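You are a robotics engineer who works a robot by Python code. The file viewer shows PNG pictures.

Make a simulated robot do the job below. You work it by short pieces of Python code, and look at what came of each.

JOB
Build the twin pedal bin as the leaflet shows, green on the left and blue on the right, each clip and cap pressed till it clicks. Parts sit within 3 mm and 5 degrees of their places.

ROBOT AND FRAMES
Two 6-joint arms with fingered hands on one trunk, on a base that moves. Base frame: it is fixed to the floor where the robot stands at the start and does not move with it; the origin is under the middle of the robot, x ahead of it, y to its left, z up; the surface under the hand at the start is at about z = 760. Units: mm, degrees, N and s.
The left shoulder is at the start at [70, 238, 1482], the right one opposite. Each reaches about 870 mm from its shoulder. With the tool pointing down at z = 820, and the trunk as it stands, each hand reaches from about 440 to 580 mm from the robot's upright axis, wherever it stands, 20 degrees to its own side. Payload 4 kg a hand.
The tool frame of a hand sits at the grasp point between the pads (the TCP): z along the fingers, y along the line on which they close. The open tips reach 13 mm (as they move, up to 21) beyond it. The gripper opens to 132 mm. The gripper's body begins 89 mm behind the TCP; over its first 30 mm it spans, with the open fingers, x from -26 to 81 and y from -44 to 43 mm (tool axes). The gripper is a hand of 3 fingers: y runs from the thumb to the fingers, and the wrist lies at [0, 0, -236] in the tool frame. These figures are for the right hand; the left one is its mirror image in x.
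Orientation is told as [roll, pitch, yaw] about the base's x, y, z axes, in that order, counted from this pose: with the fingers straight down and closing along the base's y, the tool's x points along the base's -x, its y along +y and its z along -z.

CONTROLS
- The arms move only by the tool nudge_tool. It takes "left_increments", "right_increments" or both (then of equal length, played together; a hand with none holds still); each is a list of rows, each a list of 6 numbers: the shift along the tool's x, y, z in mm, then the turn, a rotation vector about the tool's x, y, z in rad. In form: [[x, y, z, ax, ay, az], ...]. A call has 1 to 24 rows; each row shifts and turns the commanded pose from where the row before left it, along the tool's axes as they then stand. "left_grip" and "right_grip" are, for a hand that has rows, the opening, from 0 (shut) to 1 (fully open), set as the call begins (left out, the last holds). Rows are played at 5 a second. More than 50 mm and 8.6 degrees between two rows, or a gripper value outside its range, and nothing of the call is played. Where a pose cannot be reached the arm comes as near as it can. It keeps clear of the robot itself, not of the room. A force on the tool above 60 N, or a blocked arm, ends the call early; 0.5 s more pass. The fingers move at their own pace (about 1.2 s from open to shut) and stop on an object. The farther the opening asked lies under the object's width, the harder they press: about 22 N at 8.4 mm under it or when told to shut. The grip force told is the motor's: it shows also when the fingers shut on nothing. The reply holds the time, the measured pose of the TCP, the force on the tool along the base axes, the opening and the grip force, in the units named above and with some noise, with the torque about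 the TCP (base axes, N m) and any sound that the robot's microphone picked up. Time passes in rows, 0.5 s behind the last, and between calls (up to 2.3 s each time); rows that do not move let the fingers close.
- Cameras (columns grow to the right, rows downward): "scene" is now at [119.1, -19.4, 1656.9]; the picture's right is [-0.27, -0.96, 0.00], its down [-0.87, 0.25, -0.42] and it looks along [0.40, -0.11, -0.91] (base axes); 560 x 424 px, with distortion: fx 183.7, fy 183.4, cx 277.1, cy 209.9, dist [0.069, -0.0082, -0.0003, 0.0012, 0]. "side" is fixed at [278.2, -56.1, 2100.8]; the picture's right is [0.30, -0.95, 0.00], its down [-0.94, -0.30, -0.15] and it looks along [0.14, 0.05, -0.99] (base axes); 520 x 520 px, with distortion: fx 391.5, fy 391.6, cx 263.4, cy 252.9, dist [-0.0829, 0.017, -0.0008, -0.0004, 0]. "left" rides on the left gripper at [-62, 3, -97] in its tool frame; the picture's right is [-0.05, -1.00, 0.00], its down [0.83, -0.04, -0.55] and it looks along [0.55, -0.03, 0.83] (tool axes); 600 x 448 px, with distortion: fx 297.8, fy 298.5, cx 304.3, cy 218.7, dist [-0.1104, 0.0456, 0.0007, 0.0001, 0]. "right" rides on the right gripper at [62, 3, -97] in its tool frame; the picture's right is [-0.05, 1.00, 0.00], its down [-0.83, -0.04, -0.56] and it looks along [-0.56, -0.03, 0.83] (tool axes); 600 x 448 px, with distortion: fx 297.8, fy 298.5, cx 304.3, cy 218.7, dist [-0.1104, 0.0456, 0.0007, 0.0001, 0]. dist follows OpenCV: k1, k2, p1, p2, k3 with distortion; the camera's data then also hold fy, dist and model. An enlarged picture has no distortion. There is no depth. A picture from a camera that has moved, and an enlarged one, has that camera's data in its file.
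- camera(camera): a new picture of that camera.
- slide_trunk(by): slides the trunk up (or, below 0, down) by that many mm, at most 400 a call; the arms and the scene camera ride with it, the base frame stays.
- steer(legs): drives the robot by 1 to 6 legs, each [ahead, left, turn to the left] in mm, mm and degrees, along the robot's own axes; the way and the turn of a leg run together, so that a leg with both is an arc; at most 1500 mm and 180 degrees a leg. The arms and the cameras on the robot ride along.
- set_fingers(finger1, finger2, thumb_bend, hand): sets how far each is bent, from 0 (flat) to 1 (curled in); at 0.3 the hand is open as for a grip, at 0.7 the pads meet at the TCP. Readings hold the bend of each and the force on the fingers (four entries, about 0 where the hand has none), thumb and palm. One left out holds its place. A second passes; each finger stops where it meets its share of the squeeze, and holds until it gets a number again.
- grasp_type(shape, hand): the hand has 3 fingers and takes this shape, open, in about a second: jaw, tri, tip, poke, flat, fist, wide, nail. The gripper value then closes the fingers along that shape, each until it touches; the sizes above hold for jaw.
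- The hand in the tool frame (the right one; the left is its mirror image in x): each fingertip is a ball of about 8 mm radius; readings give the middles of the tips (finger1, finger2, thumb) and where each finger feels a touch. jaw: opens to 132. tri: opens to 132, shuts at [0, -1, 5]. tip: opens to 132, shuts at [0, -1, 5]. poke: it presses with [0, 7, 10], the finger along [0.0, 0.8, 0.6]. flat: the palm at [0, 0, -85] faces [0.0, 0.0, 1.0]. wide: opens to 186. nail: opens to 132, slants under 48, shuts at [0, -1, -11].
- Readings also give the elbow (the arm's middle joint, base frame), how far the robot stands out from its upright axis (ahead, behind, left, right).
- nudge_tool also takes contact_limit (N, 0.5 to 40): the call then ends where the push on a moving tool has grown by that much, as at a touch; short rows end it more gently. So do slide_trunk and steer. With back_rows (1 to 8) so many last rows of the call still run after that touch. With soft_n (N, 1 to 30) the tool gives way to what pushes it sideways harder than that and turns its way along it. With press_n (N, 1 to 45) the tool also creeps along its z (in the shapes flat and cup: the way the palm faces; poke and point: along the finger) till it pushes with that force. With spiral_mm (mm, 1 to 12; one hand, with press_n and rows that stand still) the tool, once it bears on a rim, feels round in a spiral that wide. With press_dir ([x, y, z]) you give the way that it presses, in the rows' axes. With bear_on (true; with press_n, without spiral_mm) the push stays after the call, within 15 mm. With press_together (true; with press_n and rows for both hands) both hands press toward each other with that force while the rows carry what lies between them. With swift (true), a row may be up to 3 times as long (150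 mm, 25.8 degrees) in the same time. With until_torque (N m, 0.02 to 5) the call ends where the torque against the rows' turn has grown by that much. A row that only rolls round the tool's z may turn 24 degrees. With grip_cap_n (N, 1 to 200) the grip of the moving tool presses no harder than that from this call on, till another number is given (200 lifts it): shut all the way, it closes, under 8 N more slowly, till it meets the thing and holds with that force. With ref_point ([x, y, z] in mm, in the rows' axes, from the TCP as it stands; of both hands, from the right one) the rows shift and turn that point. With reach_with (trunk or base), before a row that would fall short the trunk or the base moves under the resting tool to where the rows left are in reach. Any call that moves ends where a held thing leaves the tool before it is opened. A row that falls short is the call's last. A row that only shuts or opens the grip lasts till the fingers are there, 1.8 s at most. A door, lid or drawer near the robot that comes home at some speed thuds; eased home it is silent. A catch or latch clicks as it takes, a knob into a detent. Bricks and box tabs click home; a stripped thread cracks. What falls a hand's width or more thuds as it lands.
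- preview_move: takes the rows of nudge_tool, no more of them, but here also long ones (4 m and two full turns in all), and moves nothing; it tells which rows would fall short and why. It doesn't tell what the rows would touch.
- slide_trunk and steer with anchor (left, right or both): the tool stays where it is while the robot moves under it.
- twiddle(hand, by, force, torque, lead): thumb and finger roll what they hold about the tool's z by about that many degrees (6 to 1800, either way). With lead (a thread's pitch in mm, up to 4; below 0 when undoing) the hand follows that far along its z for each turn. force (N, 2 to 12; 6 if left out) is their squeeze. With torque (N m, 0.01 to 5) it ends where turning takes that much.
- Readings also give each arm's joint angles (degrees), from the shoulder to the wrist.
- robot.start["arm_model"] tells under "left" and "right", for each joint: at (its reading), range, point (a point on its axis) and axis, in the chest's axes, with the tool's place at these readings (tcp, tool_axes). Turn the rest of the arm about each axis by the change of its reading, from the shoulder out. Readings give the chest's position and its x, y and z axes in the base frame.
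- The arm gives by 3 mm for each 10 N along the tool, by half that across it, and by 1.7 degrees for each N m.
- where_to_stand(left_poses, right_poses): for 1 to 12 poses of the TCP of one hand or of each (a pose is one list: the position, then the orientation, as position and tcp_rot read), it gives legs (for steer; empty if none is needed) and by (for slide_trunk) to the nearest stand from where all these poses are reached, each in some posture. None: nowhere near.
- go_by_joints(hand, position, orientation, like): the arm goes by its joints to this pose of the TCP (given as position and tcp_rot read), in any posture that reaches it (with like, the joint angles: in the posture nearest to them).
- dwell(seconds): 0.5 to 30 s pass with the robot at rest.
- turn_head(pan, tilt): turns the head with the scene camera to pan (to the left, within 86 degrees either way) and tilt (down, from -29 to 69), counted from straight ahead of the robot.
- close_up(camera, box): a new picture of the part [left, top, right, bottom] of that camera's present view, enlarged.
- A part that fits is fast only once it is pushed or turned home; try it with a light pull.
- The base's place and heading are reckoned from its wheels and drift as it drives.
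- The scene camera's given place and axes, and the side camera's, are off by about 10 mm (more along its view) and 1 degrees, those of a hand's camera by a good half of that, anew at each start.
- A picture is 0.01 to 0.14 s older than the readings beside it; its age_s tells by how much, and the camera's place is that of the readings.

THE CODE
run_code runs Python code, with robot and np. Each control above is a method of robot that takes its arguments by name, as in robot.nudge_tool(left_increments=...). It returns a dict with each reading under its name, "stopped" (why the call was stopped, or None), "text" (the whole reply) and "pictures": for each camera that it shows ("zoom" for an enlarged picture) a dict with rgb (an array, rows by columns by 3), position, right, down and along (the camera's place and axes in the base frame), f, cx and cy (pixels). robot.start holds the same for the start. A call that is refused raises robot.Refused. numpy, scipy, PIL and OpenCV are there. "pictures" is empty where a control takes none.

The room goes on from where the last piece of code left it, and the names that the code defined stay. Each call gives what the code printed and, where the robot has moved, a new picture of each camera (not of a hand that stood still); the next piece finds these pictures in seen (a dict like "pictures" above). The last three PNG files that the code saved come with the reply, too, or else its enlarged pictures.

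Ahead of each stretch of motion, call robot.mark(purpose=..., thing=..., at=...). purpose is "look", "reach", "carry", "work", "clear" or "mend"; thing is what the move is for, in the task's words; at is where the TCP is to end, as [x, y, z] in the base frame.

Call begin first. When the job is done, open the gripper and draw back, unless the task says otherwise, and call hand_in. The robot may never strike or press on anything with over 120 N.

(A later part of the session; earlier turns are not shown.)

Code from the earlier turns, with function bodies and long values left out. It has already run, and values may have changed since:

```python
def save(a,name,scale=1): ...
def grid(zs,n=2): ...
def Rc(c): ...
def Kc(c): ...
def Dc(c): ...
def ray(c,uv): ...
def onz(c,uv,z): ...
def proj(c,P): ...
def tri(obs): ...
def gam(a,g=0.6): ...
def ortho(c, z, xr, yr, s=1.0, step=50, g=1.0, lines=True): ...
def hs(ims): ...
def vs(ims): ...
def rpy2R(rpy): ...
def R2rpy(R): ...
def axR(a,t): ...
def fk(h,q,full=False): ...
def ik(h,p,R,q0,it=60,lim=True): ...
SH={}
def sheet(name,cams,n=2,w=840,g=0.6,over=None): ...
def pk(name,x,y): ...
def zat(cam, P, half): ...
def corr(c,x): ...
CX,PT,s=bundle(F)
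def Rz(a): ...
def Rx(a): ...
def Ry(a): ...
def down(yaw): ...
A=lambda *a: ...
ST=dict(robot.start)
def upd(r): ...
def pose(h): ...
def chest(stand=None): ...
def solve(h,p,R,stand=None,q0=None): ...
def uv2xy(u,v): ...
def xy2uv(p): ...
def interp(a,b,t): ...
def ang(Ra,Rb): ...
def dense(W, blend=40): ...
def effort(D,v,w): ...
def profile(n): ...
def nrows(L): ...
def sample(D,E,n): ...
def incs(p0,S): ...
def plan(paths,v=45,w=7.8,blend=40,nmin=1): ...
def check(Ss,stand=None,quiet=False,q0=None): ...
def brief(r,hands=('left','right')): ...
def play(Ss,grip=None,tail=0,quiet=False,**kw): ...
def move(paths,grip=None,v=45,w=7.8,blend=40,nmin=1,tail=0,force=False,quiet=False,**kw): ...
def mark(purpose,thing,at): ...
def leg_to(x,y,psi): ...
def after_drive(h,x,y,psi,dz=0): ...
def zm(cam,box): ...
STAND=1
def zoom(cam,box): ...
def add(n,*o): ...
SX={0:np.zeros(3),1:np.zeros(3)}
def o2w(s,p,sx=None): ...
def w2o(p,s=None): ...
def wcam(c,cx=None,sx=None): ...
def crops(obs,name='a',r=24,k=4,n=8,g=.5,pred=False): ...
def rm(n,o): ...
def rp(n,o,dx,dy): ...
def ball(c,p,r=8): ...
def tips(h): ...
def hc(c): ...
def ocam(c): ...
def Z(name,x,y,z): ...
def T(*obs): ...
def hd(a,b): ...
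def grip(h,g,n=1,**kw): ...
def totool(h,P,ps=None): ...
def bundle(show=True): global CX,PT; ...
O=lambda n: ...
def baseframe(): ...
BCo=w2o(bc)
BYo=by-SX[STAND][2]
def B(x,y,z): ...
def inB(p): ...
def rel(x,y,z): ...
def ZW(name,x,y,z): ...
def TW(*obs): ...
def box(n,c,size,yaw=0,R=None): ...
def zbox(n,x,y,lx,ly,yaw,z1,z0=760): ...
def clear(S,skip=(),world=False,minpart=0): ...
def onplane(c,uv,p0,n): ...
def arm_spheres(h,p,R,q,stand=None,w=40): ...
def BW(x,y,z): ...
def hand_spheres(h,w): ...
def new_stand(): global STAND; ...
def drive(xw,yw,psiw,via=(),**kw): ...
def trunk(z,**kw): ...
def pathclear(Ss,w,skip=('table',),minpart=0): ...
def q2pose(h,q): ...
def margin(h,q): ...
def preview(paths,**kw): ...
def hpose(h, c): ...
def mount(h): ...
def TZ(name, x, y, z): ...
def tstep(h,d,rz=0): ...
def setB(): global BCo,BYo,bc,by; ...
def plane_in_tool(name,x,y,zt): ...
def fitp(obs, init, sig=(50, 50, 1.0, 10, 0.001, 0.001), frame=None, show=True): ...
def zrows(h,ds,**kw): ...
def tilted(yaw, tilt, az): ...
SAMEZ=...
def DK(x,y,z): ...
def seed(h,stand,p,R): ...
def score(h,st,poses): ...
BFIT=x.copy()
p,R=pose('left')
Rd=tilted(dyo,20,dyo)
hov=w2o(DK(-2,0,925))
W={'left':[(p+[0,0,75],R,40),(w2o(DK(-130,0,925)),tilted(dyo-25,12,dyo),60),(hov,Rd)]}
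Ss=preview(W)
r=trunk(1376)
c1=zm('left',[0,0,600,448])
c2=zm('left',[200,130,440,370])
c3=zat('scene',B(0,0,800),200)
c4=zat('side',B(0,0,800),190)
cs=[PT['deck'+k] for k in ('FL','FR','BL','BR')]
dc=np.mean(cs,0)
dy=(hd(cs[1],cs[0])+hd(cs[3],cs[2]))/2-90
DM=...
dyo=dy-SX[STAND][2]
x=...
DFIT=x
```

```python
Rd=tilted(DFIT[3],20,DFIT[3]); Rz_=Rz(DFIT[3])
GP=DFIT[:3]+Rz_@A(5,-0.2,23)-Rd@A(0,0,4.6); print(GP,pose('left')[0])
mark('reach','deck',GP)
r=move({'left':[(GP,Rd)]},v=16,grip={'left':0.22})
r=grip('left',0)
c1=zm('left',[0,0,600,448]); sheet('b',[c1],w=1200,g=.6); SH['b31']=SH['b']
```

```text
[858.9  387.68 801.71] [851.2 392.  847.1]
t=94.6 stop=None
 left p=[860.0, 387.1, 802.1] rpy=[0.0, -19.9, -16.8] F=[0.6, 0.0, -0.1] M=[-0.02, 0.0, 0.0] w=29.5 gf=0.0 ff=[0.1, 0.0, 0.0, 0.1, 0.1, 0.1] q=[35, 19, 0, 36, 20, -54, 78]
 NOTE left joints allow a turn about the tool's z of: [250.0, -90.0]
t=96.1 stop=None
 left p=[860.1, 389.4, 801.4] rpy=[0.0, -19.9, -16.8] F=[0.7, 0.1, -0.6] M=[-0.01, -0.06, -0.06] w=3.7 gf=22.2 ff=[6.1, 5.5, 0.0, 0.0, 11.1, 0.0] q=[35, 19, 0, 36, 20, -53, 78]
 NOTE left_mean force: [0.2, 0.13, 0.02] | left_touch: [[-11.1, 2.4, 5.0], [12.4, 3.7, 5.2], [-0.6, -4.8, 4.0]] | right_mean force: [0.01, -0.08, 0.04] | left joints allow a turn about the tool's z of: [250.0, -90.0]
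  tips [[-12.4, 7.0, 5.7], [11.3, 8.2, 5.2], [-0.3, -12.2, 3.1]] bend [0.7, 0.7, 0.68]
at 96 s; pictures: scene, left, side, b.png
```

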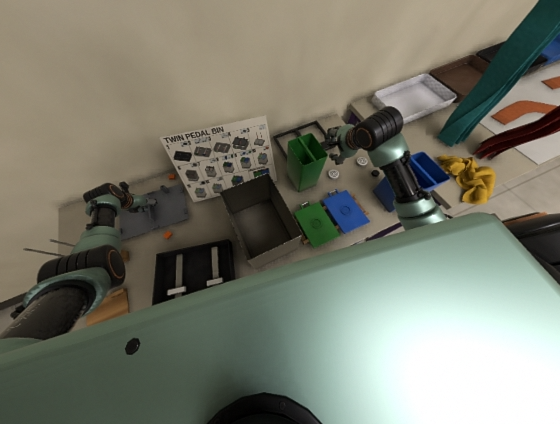

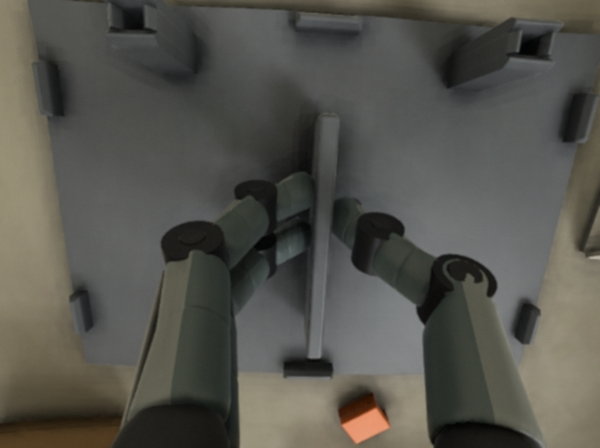

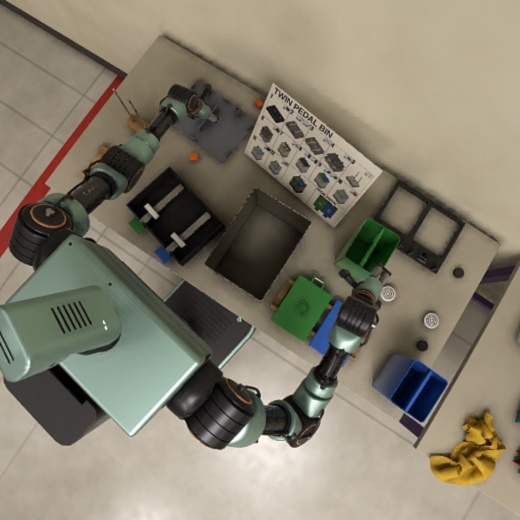

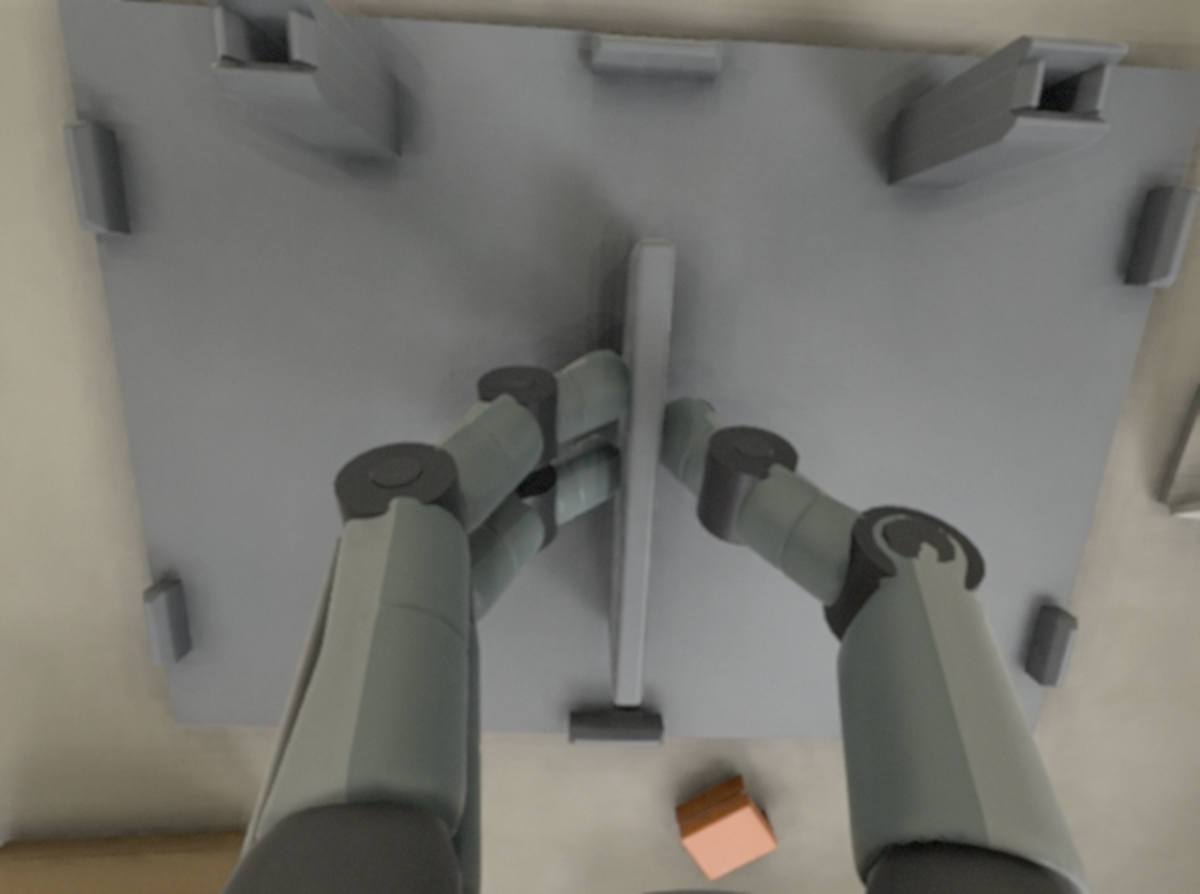

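```python
p0,R0h=pose('left')
DT_t=R0h.T@(DFIT[:3]-p0); DT_R=R0h.T@Rz(DFIT[3])
def held(Ss,h,t,Rr,pts,r=2,skip=('table',)):
    worst={}
    for i,(p,R) in enumerate(Ss[h]):
        P=(p+R@t)+np.array(pts)@(R@Rr).T; S=np.c_[P,np.full(len(P),r),np.zeros(len(P))]
        for n,(d,_) in clear(S,skip):
            if n not in worst or d<worst[n][0]: worst[n]=(d,i)
    print('held clearance',sorted(worst.items(),key=lambda x:x[1][0])[:5])
def rect(lx,ly,z,step=12):
    xs=np.linspace(-lx/2,lx/2,int(lx/step)+1); ys=np.linspace(-ly/2,ly/2,int(ly/step)+1)
    return [(x,s*ly/2,z) for x in xs for s in(1,-1)]+[(s*lx/2,y,z) for y in ys for s in (1,-1)]
def viaobj(t,Rr,pos,yaw):
    R=Rz(yaw)@Rr.T; return np.array(pos)-R@t,R
def hat(u,v,z): return w2o(np.r_[uv2xy(u,v),z])
BX=A(476.6,359.8,0); BYaw=-26.07
W={'left':[viaobj(DT_t,DT_R,DFIT[:3]+[0,0,45],DFIT[3])+(20,),viaobj(DT_t,DT_R,hat(670,548,852),-14)+(40,),viaobj(DT_t,DT_R,hat(560,505,856),-17)+(40,),viaobj(DT_t,DT_R,BX+[0,0,848],BYaw)]}
Ss=preview(W,v=28); pathclear(Ss,8,skip=('table','bin')); held(Ss,'left',DT_t,DT_R,rect(198,278,0)+rect(190,270,-13),r=0)
```

```text
left rows 18 margins [20, 29, 32, 31, 32, 32, 32, 32, 32, 32, 31, 28, 24, 20, 17, 15, 13, 12] dq 12 q [-39.  14.   0. 132.   9. -72.  95.]
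every row is in reach
left clearance [('rodR', (106, 4, 0)), ('leaf', (134, 1, 0)), ('block', (136, 2, 0)), ('shell', (163, 1, 17))]
held clearance [('leaf', (9, 5)), ('block', (14, 4)), ('bin', (17, 16)), ('rodR', (23, 4)), ('shell', (52, 17))]
at 96 s; pictures: scene, side
```

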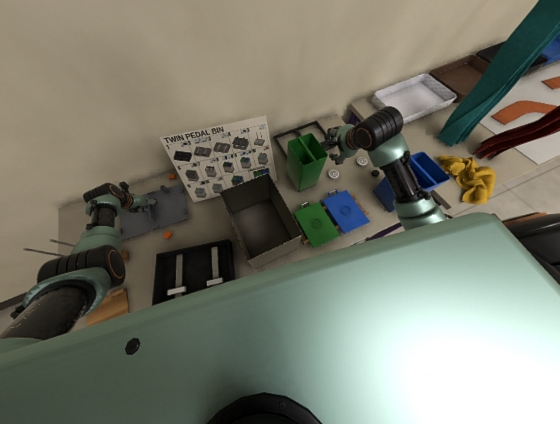

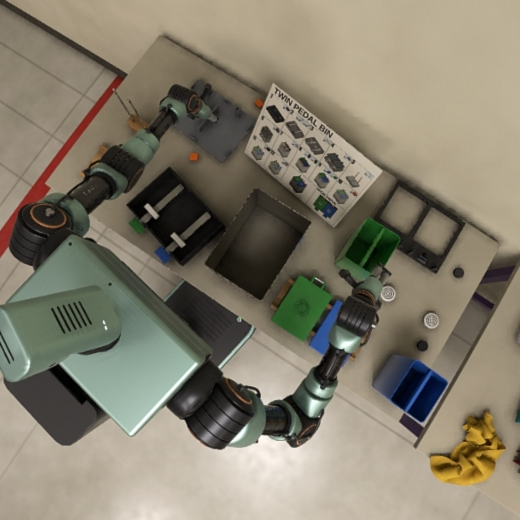

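```python
mark('carry','deck',p0+[0,0,105])
r=move({'left':[(p0+[-4,0,105],R0h)]},v=24)
c1=zm('left',[0,0,600,448]); c2=zat('scene',DFIT[:3]+[0,0,105],230); sheet('a',[c1,c2],g=.6); SH['a32']=SH['a']
```

```text
t=98.2 stop=None
 left p=[856.7, 387.6, 905.9] rpy=[0.0, -19.8, -16.8] F=[0.2, 0.7, -2.0] M=[-0.03, 0.01, -0.01] w=4.4 gf=21.7 ff=[9.9, 9.3, 0.0, 0.0, 19.2, 0.2] q=[28, 23, 0, 66, 22, -75, 86]
 NOTE left_touch: [[-10.9, 3.2, 5.7], [12.1, 3.9, 5.1], [-0.1, -5.0, 4.4]] | left joints allow a turn about the tool's z of: [250.0, -80.0]
at 98 s; pictures: scene, left, side, a.png
```

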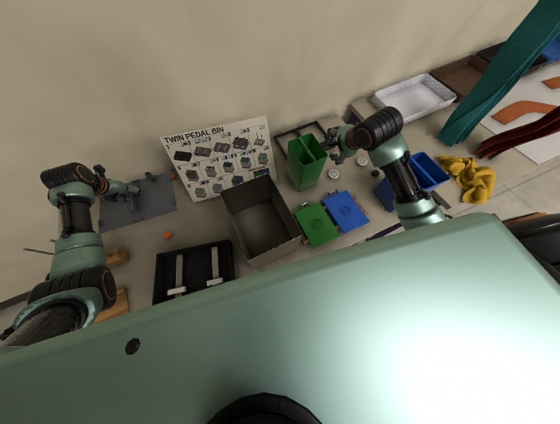

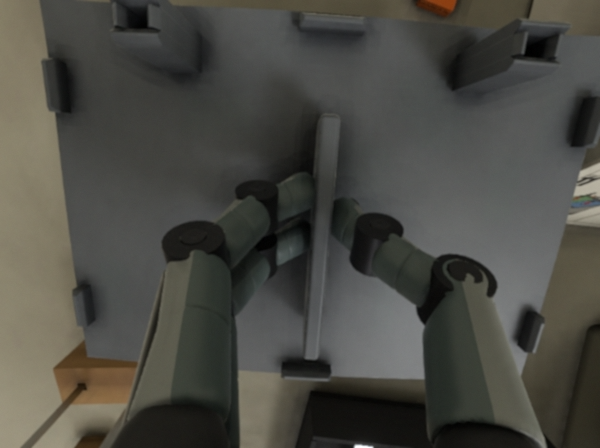

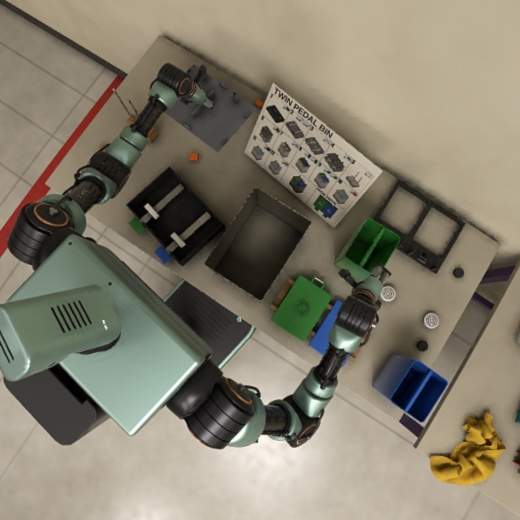

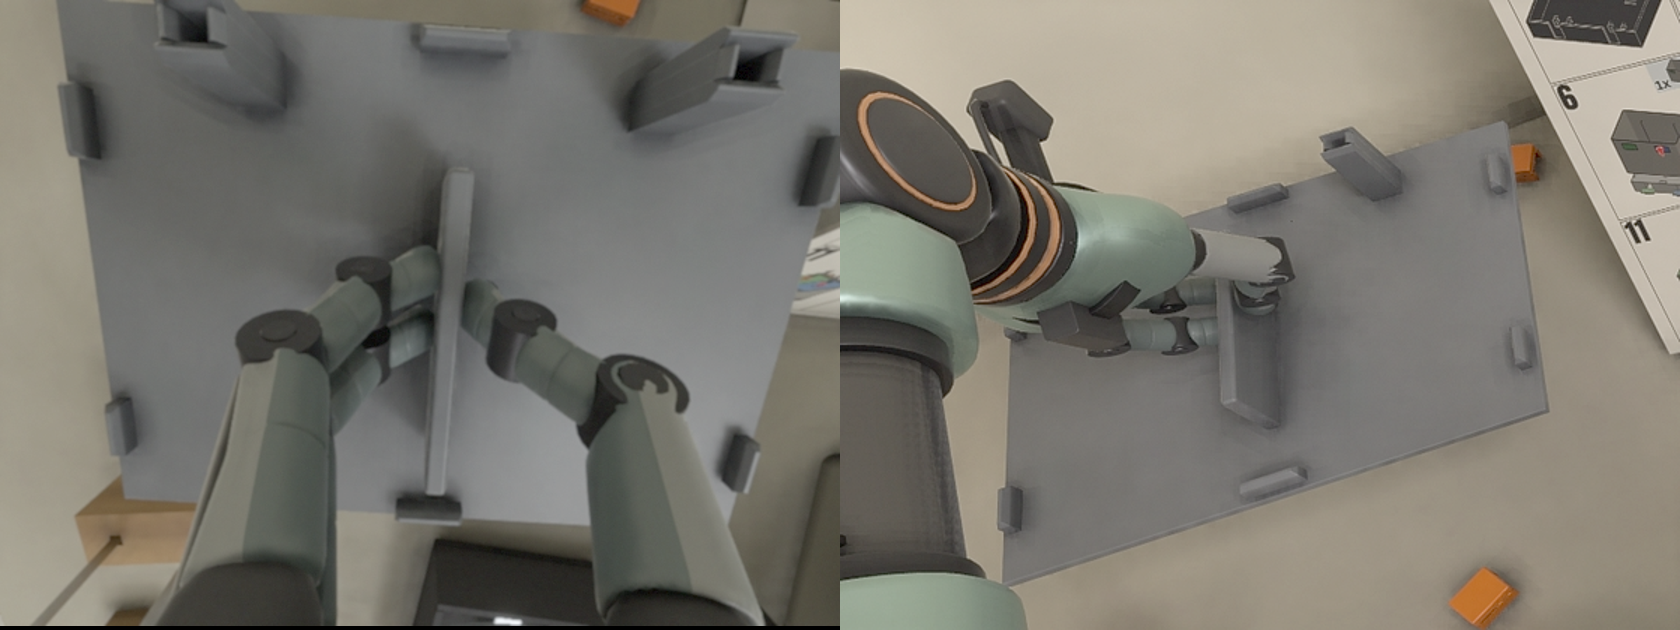

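```python
p,R=pose('left')
x=fitp([(DM[n],('a32',*o)) for n,*o in (('deckFL',124,497),('guideR',759,56),('ribB',459,170),('ribF',435,492),('lugB',464,34),('lugF',429,519),('lugLB',72,120),('lugLF',114,427),('lugRF',750,464),('deckFR',1545,410),('deckBR',1503,122),('guideR',1338,142),('ribF',1228,400),('lugF',1270,477),('lugRF',1517,345),('lugRB',1491,170),('lugLF',1004,508))],(*(p+R@DT_t),DFIT[3],0,0),sig=(50,50,50,10,10,10))
def Rx6(x): return Rz(x[3])@Ry(x[4])@Rx(x[5])
hp,hR=hpose('left',pk('a32',10,10)[0])
print(DT_t); DT_t=hR.T@(x[:3]-hp); DT_R=hR.T@Rx6(x); print(DT_t)
best=[]
for u in (660,680):
  for v in (540,548,556):
    for yw in (-10,-14,-18):
        W={'left':[viaobj(DT_t,DT_R,hat(u,v,895),yw)+(40,),viaobj(DT_t,DT_R,hat(540,505,880),-17)+(40,),viaobj(DT_t,DT_R,BX+[0,0,848],BYaw)]}
        print(u,v,yw,end=' '); held(plan(W,v=12),'left',DT_t,DT_R,rect(198,278,0),r=0,skip=('table','bin','block','shell','wall','rodL'))
```

```text
fit [850.74 387.91 879.14 -17.76   0.46  -1.27] res mm [[1.3, -1.1], [-2.3, -0.0], [0.8, 0.9], [1.3, 0.1], [-0.1, 0.8], [0.4, -0.1], [-0.0, -0.7], [0.2, 1.9], [-0.7, 0.2], [-0.3, -0.8], [2.3, -0.3], [-2.6, -0.9], [0.2, 1.3], [-2.1, 2.6], [0.1, -1.7], [0.6, -0.4], [-2.6, -0.7]]
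[13.03 -1.79 24.01]
[14.45 -2.22 24.69]
660 540 -10 held clearance [('leaf', (20, 6)), ('rodR', (26, 4)), ('lids', (277, 33))]
660 540 -14 held clearance [('leaf', (17, 6)), ('rodR', (25, 5)), ('lids', (277, 33))]
660 540 -18 held clearance [('leaf', (15, 5)), ('rodR', (23, 6)), ('lids', (277, 33))]
660 548 -10 held clearance [('rodR', (22, 4)), ('leaf', (26, 6)), ('lids', (277, 33))]
660 548 -14 held clearance [('rodR', (19, 5)), ('leaf', (23, 5)), ('lids', (277, 33))]
660 548 -18 held clearance [('rodR', (17, 6)), ('leaf', (20, 5)), ('lids', (277, 33))]
660 556 -10 held clearance [('rodR', (17, 4)), ('leaf', (32, 6)), ('lids', (277, 33))]
660 556 -14 held clearance [('rodR', (14, 5)), ('leaf', (29, 5)), ('lids', (277, 33))]
660 556 -18 held clearance [('rodR', (11, 6)), ('leaf', (26, 5)), ('lids', (277, 33))]
680 540 -10 held clearance [('leaf', (15, 6)), ('rodR', (33, 4)), ('lids', (277, 33))]
680 540 -14 held clearance [('leaf', (12, 6)), ('rodR', (31, 5)), ('lids', (277, 33))]
680 540 -18 held clearance [('leaf', (10, 5)), ('rodR', (29, 6)), ('lids', (277, 33))]
680 548 -10 held clearance [('leaf', (21, 6)), ('rodR', (27, 4)), ('lids', (277, 33))]
680 548 -14 held clearance [('leaf', (18, 6)), ('rodR', (25, 5)), ('lids', (277, 33))]
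680 548 -18 held clearance [('leaf', (16, 5)), ('rodR', (23, 6)), ('lids', (277, 33))]
680 556 -10 held clearance [('rodR', (21, 4)), ('leaf', (27, 6)), ('lids', (277, 33))]
680 556 -14 held clearance [('rodR', (19, 5)), ('leaf', (24, 6)), ('lids', (277, 33))]
680 556 -18 held clearance [('rodR', (17, 6)), ('leaf', (22, 5)), ('lids', (277, 33))]
at 98 s; pictures: none, as the robot has not moved
```

```python
W={'left':[viaobj(DT_t,DT_R,hat(672,548,895),-9.5)+(40,),viaobj(DT_t,DT_R,hat(540,505,882),-17)+(40,),viaobj(DT_t,DT_R,BX+[0,0,846],BYaw)]}
Ss=plan(W,v=26,w=4); check(Ss); held(Ss,'left',DT_t,DT_R,rect(198,278,0)+rect(190,270,-13),r=0)
mark('carry','deck',W['left'][-1][0])
r=play(Ss)
c1=zm('left',[0,0,600,448]); c2=zat('scene',B(0,0,830),220); c3=zat('side',B(0,0,830),200); c4=zm('left',[0,250,300,448])
sheet('a',[c1,c2,c3,c4],g=.55); SH['a33']=SH['a']
```

```text
left rows 17 margins [34, 33, 32, 31, 30, 30, 30, 30, 29, 26, 23, 20, 18, 15, 14, 13, 12] dq 8 q [-39.  11.   0. 132.   6. -72.  94.]
held clearance [('bin', (15, 16)), ('leaf', (23, 3)), ('rodR', (26, 2)), ('shell', (52, 16)), ('block', (57, 2))]
t=102.0 stop=None
 left p=[481.4, 358.0, 875.2] rpy=[1.2, -20.6, -25.4] F=[-0.4, -0.3, -3.0] M=[-0.02, 0.01, -0.01] w=4.4 gf=21.7 ff=[10.0, 9.4, 0.0, 0.1, 19.2, 0.1] q=[-40, 12, 0, 132, 6, -71, 95]
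 NOTE left_touch: [[-10.4, 2.9, 5.5], [12.5, 3.0, 4.6], [0.1, -4.9, 4.3]] | left joints allow a turn about the tool's z of: [260.0, -70.0]
at 102 s; pictures: scene, left, side, a.png
```

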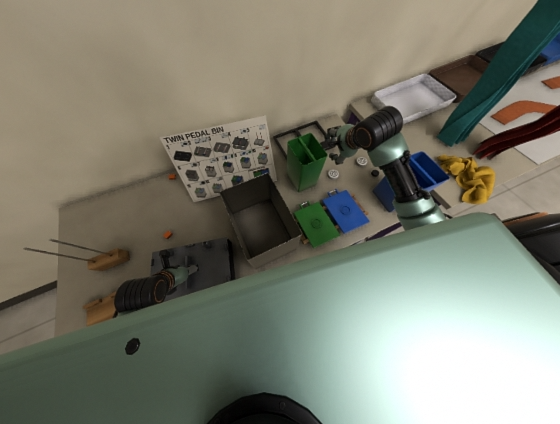

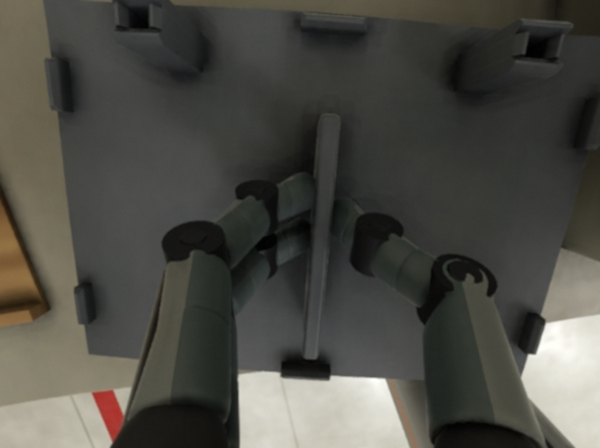

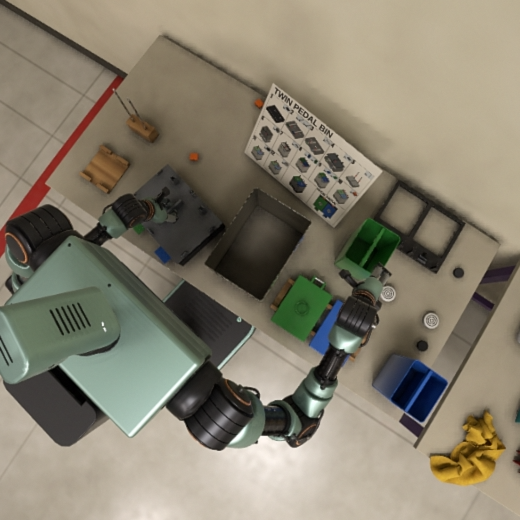

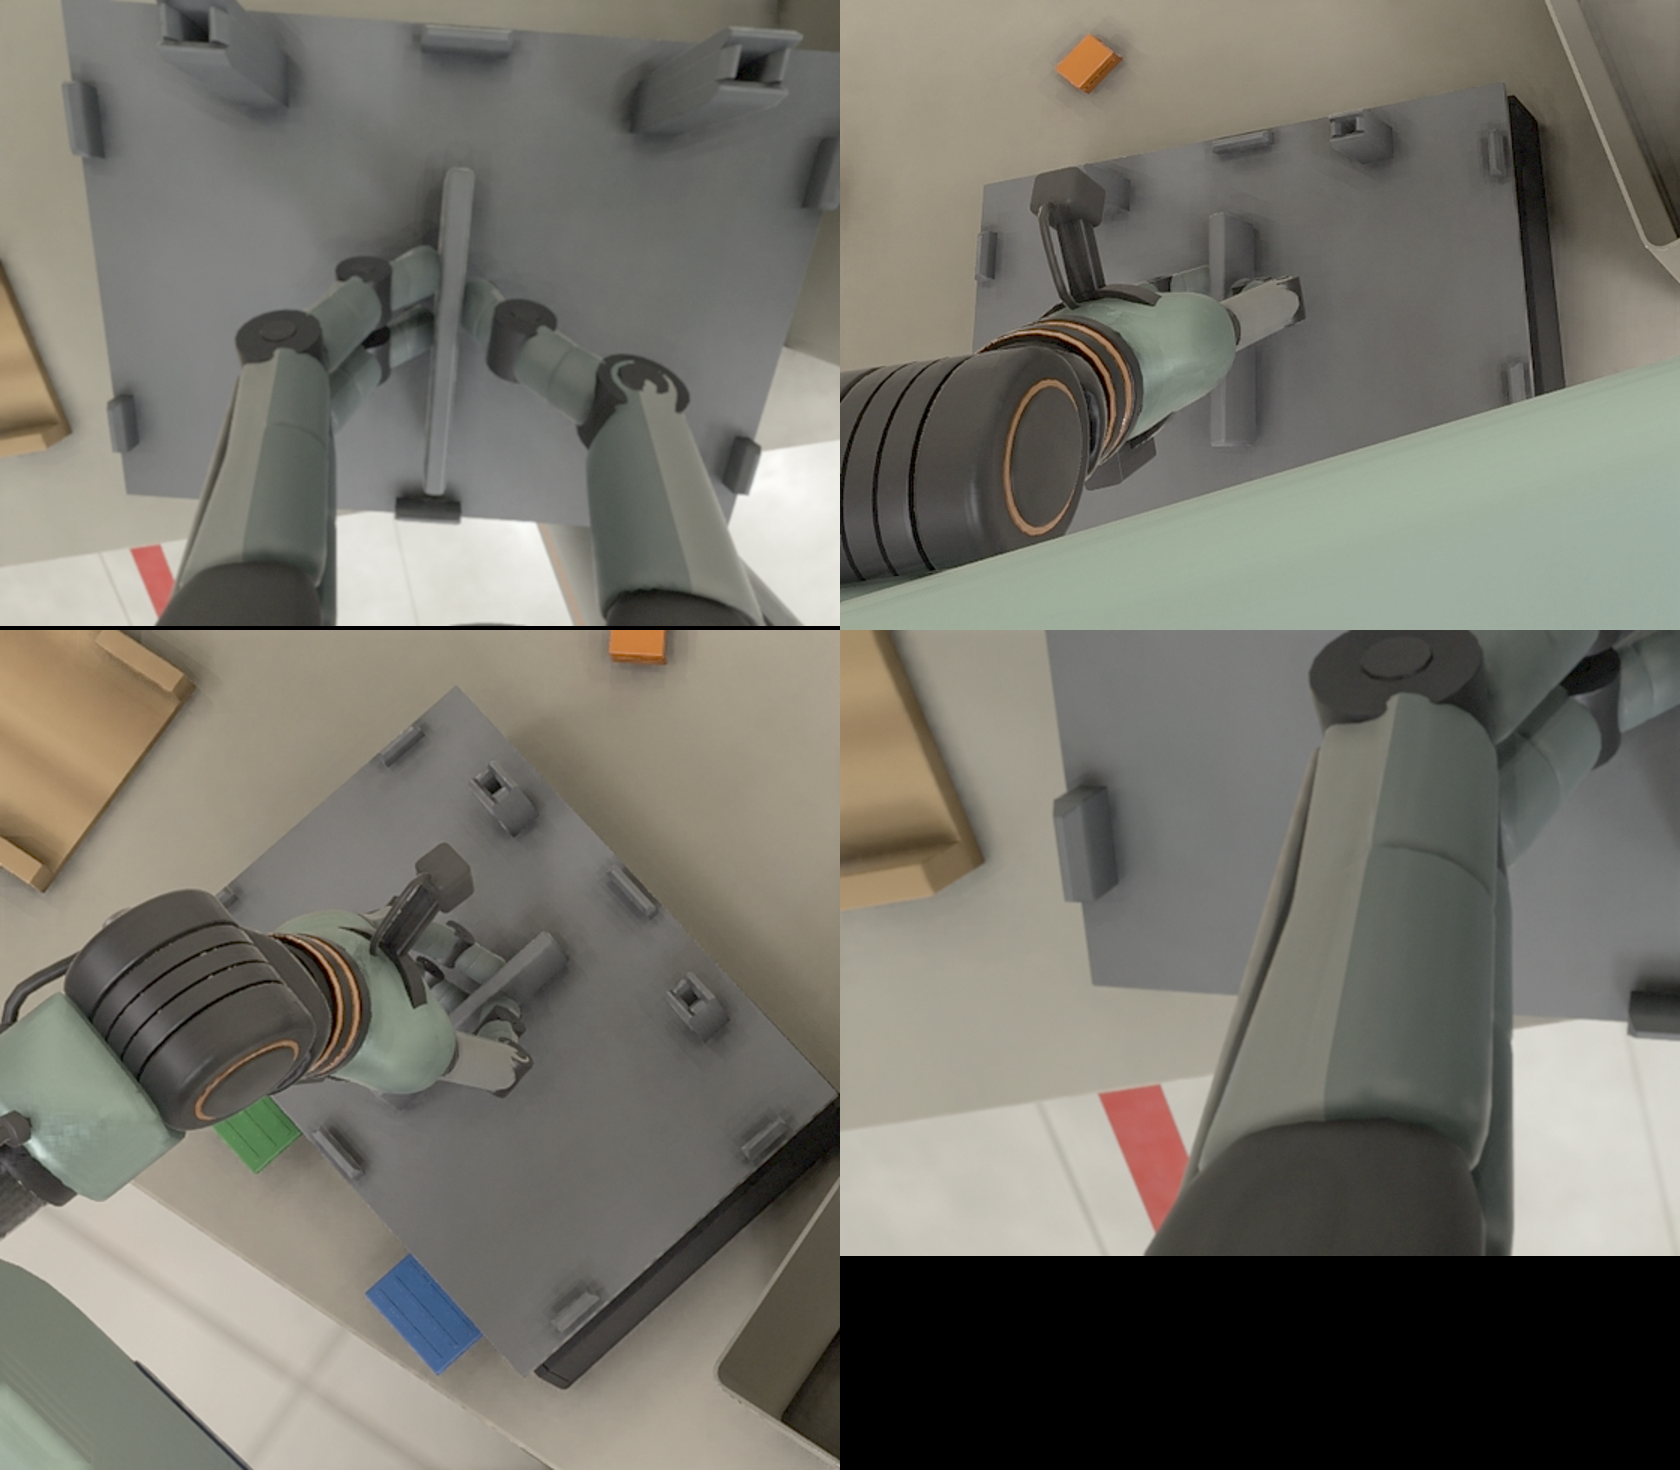

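```python
DM2=dict(DM); 
for k,(a,b) in dict(FL=(-1,1),FR=(-1,-1),BL=(1,1),BR=(1,-1)).items(): DM2['deck'+k]=A(a*99.3,b*139.4,0)
p,R=pose('left')
ob_s=(('deckBL',457,686),('deckBR',836,1091),('deckFR',525,1374),('guideL',490,779),('guideR',688,990),('deckBL',984,185),('deckBR',1504,84),('guideR',1345,125))
ob_l=(('deckFL',127,493),('guideR',761,56),('ribB',460,170),('ribF',435,493),('lugF',429,519))
for ob in (ob_s,ob_s+ob_l):
    x=fitp([(DM2[n],('a33',*o)) for n,*o in ob],(*(p+R@DT_t),BYaw,0,0),sig=(50,50,3,10,3,3)); print('  in base',inB(x[:3]),x[3]-BYo)
print('base seen now',inB(Z('a33',1513,96,820.3)),inB(Z('a33',534,1374,820.3)),inB(Z('a33',564,1389,760)))
c1=zat('side',B(-98,-139,820),40); c2=zat('side',B(98,-139,820),40); c3=zat('scene',B(98,-139,820),60); c4=zat('side',B(98,139,830),40)
sheet('b',[c1,c2,c4,c3],g=.5,w=600); SH['b33']=SH['b']
```

```text
fit [476.75 359.63 848.68 -26.45  -0.48  -0.87] res mm [[0.0, -0.8], [0.7, 0.2], [-0.5, -0.1], [1.1, 0.8], [0.5, 0.9], [-0.1, 0.6], [-0.8, -0.7], [-0.7, 0.4]]
  in base [ -1.    -0.68 848.68] -0.42604749778135087
fit [476.47 359.48 849.31 -26.37  -0.3   -0.84] res mm [[-0.3, -0.6], [0.7, 0.3], [-0.5, 0.1], [1.1, 0.9], [0.6, 0.9], [-0.2, 0.9], [-0.7, -0.8], [-0.7, 0.2], [-0.2, -1.5], [-0.3, -0.4], [0.9, 0.5], [0.6, 0.2], [-0.3, 0.5]]
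  in base [ -1.19  -0.94 849.31] -0.3452913116487224
base seen now [  99.19 -138.76  820.3 ] [-100.43 -135.6   820.3 ] [ -99.57 -137.36  760.  ]
at 102 s; pictures: b.png
```

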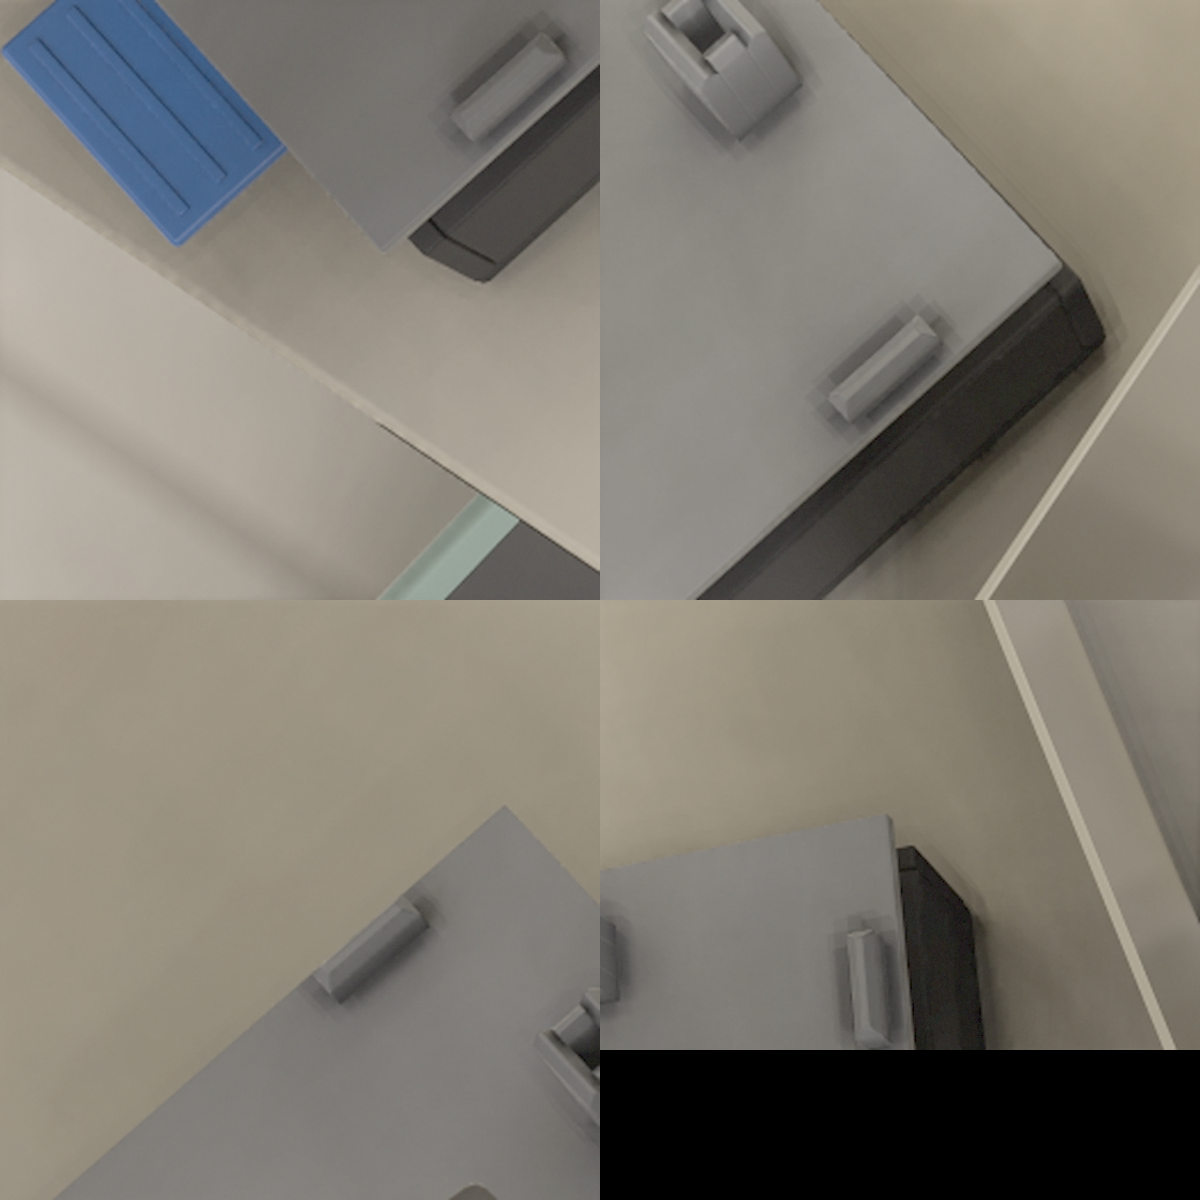

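```python
p,R=pose('left'); d=Rz(BYo)@A(0.7,0.7,0); Rt=Rz(0.3)@R
mark('carry','deck',p+d+[0,0,-25])
r=move({'left':[(p+d+[0,0,-8],Rt,3),(p+d+[0,0,-29],Rt)]},v=4,contact_limit=6)
c1=zm('left',[0,0,600,448]); c2=zat('scene',B(0,0,830),220); c3=zat('side',B(-98,-139,820),40); c4=zat('side',B(98,-139,820),40)
sheet('a',[c1,c2,c3,c4],g=.55); SH['a34']=SH['a']
```

```text
t=104.4 stop=stopped in row 9 (left hand): the force on the tool changed by as much as was asked; the commanded pose now lies on the row's line, as far along as the tool got
 left p=[482.7, 358.7, 853.9] rpy=[1.3, -20.6, -25.4] F=[1.5, -0.4, -2.9] M=[-0.02, -0.04, -0.01] w=4.7 gf=21.9 ff=[10.6, 10.2, 0.1, 0.0, 20.3, 0.1] q=[-39, 11, 0, 128, 6, -68, 94]
 NOTE left_touch: [[-10.9, 3.1, 5.1], [11.4, 2.8, 5.5], [0.1, -4.9, 3.2]] | left joints allow a turn about the tool's z of: [260.0, -70.0] | stopped in row 9 (left hand): the force on the tool changed by as much as was asked; the commanded pose now lies on the row's line, as far along as the tool got
at 104 s; pictures: scene, left, side, a.png
```

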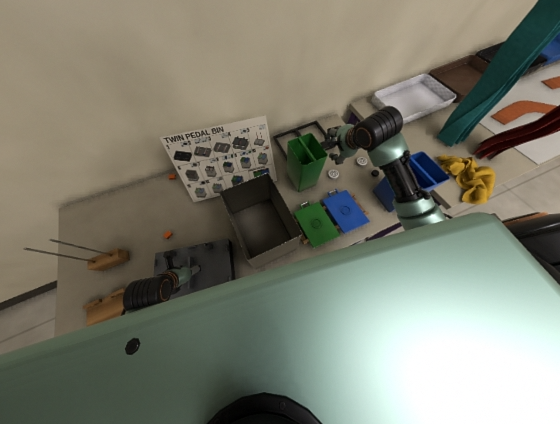

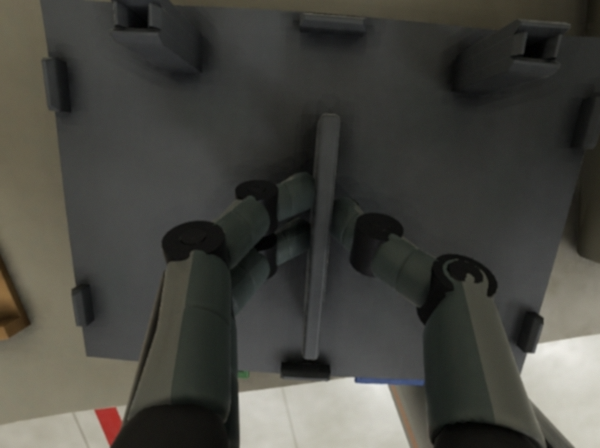

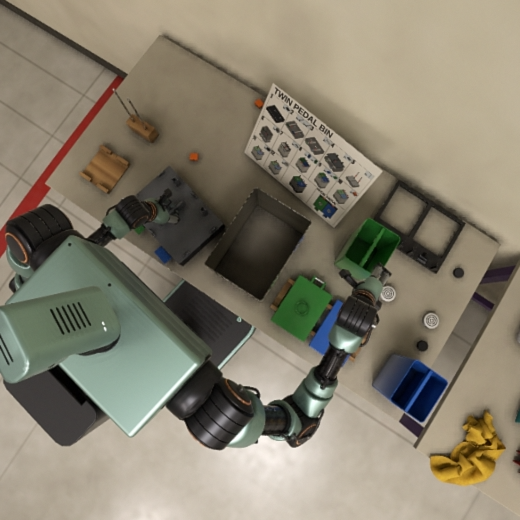

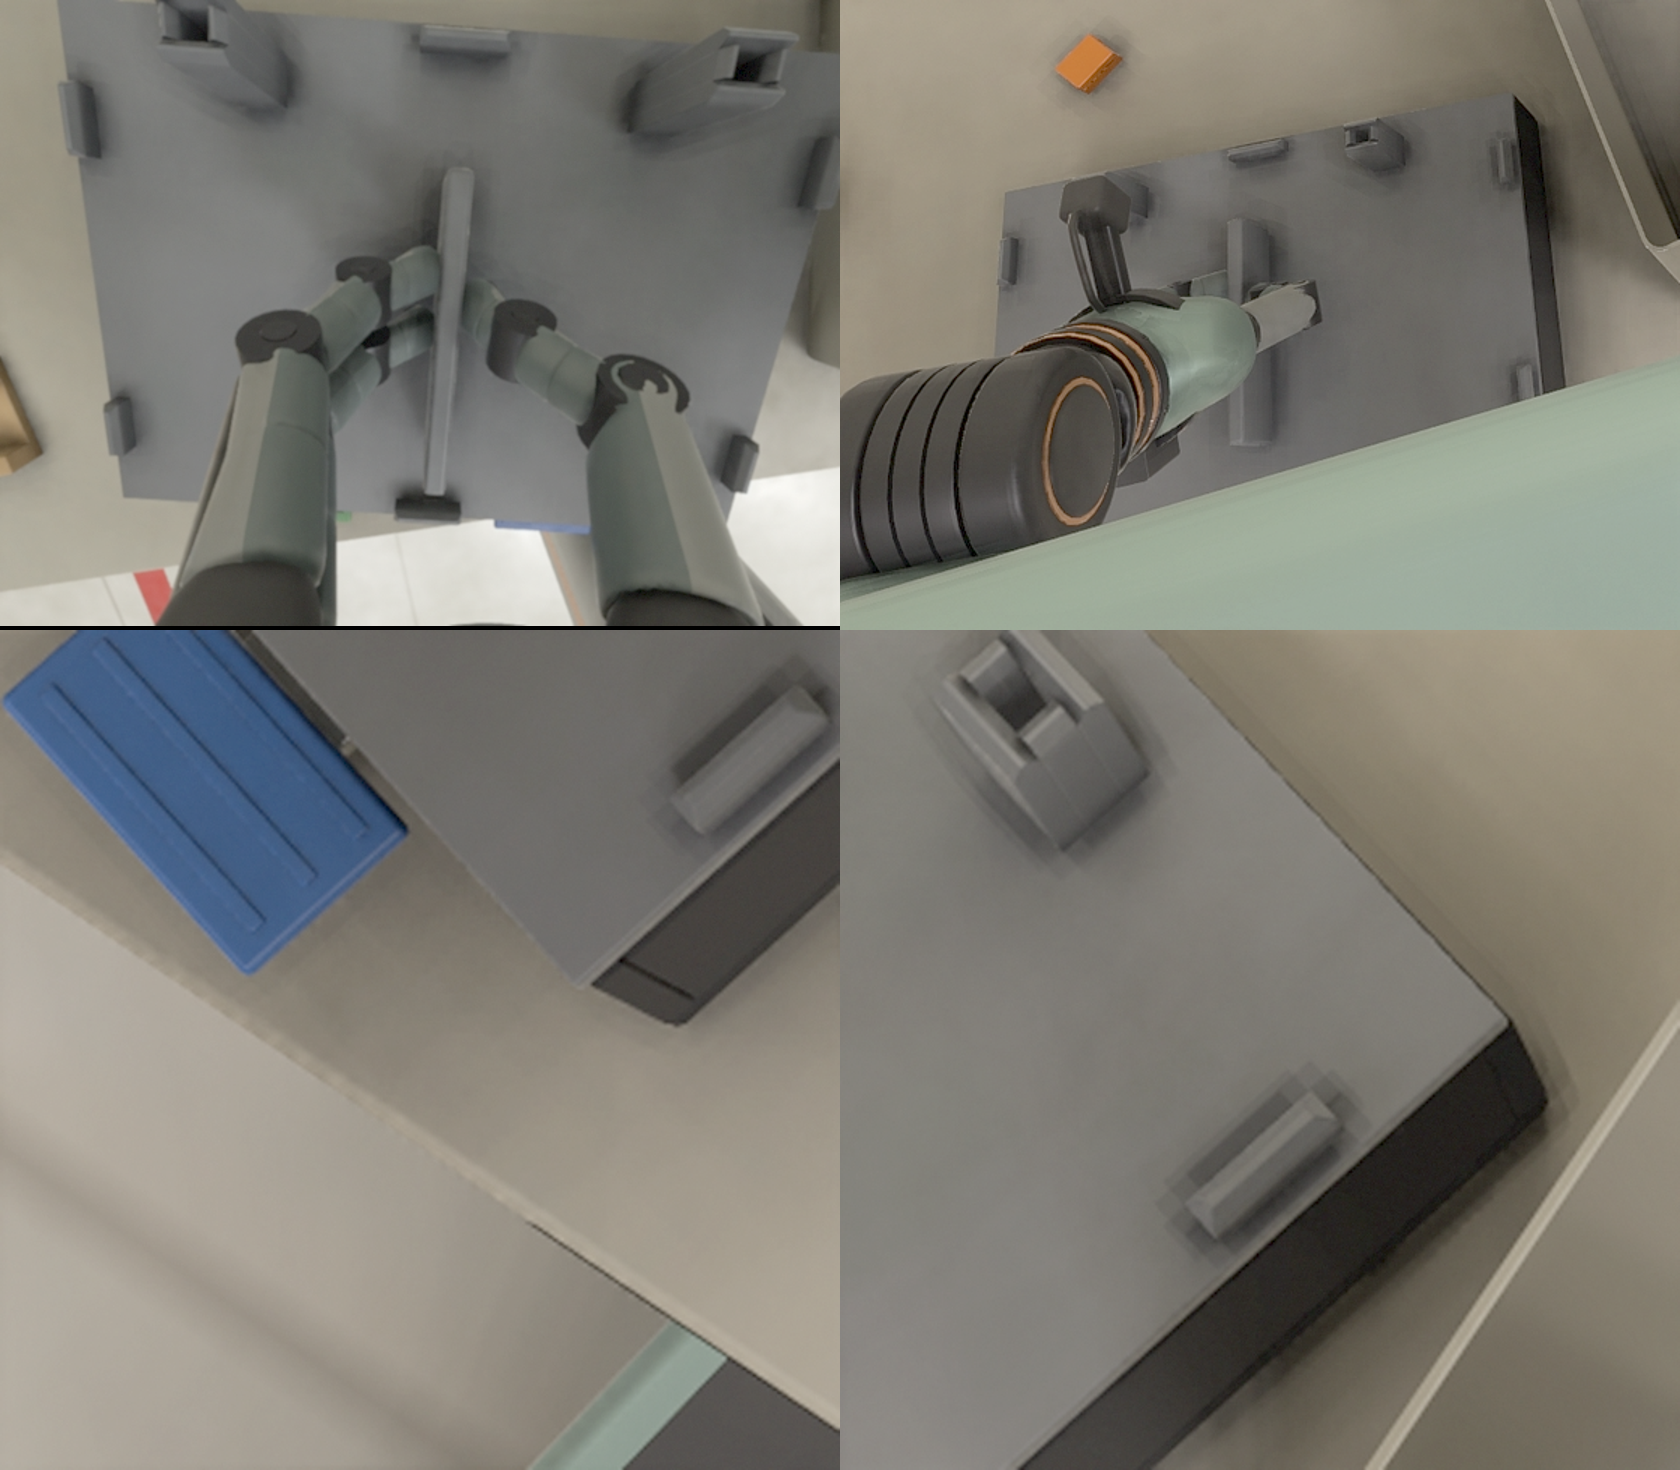

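```python
mark('carry','deck',pose('left')[0]-[0,0,4])
r=zrows('left',[-1.2,-1.2,-1.2,-1.2,-1,0,0,0],contact_limit=10); brief(r,['left'])
c1=zm('left',[0,0,600,448]); c2=zat('scene',B(0,0,830),220); c3=zat('side',B(-98,-139,820),40); c4=zat('side',B(98,-139,820),40)
sheet('a',[c1,c2,c3,c4],g=.55); SH['a35']=SH['a']
```

```text
left z 852.1 F [1.6, 0.4, 6.5] w 4.8 ['left_mean force: [1.2, 0.74, 6.49]']
t=106.1 stop=None
 left p=[482.8, 358.4, 852.1] rpy=[1.3, -20.9, -25.4] F=[1.6, 0.4, 6.5] M=[0.02, 0.01, 0.01] w=4.8 gf=21.6 ff=[11.4, 11.0, 0.1, 0.1, 21.0, 0.0] q=[-39, 10, 0, 127, 6, -67, 94]
 NOTE left_mean force: [1.2, 0.74, 6.49] | left_touch: [[-10.7, 2.8, 5.2], [12.1, 3.1, 5.0], [0.0, -5.4, 3.1]] | right_mean force: [-0.35, -0.14, 0.19] | left joints allow a turn about the tool's z of: [260.0, -70.0]
at 106 s; pictures: scene, side, a.png
```

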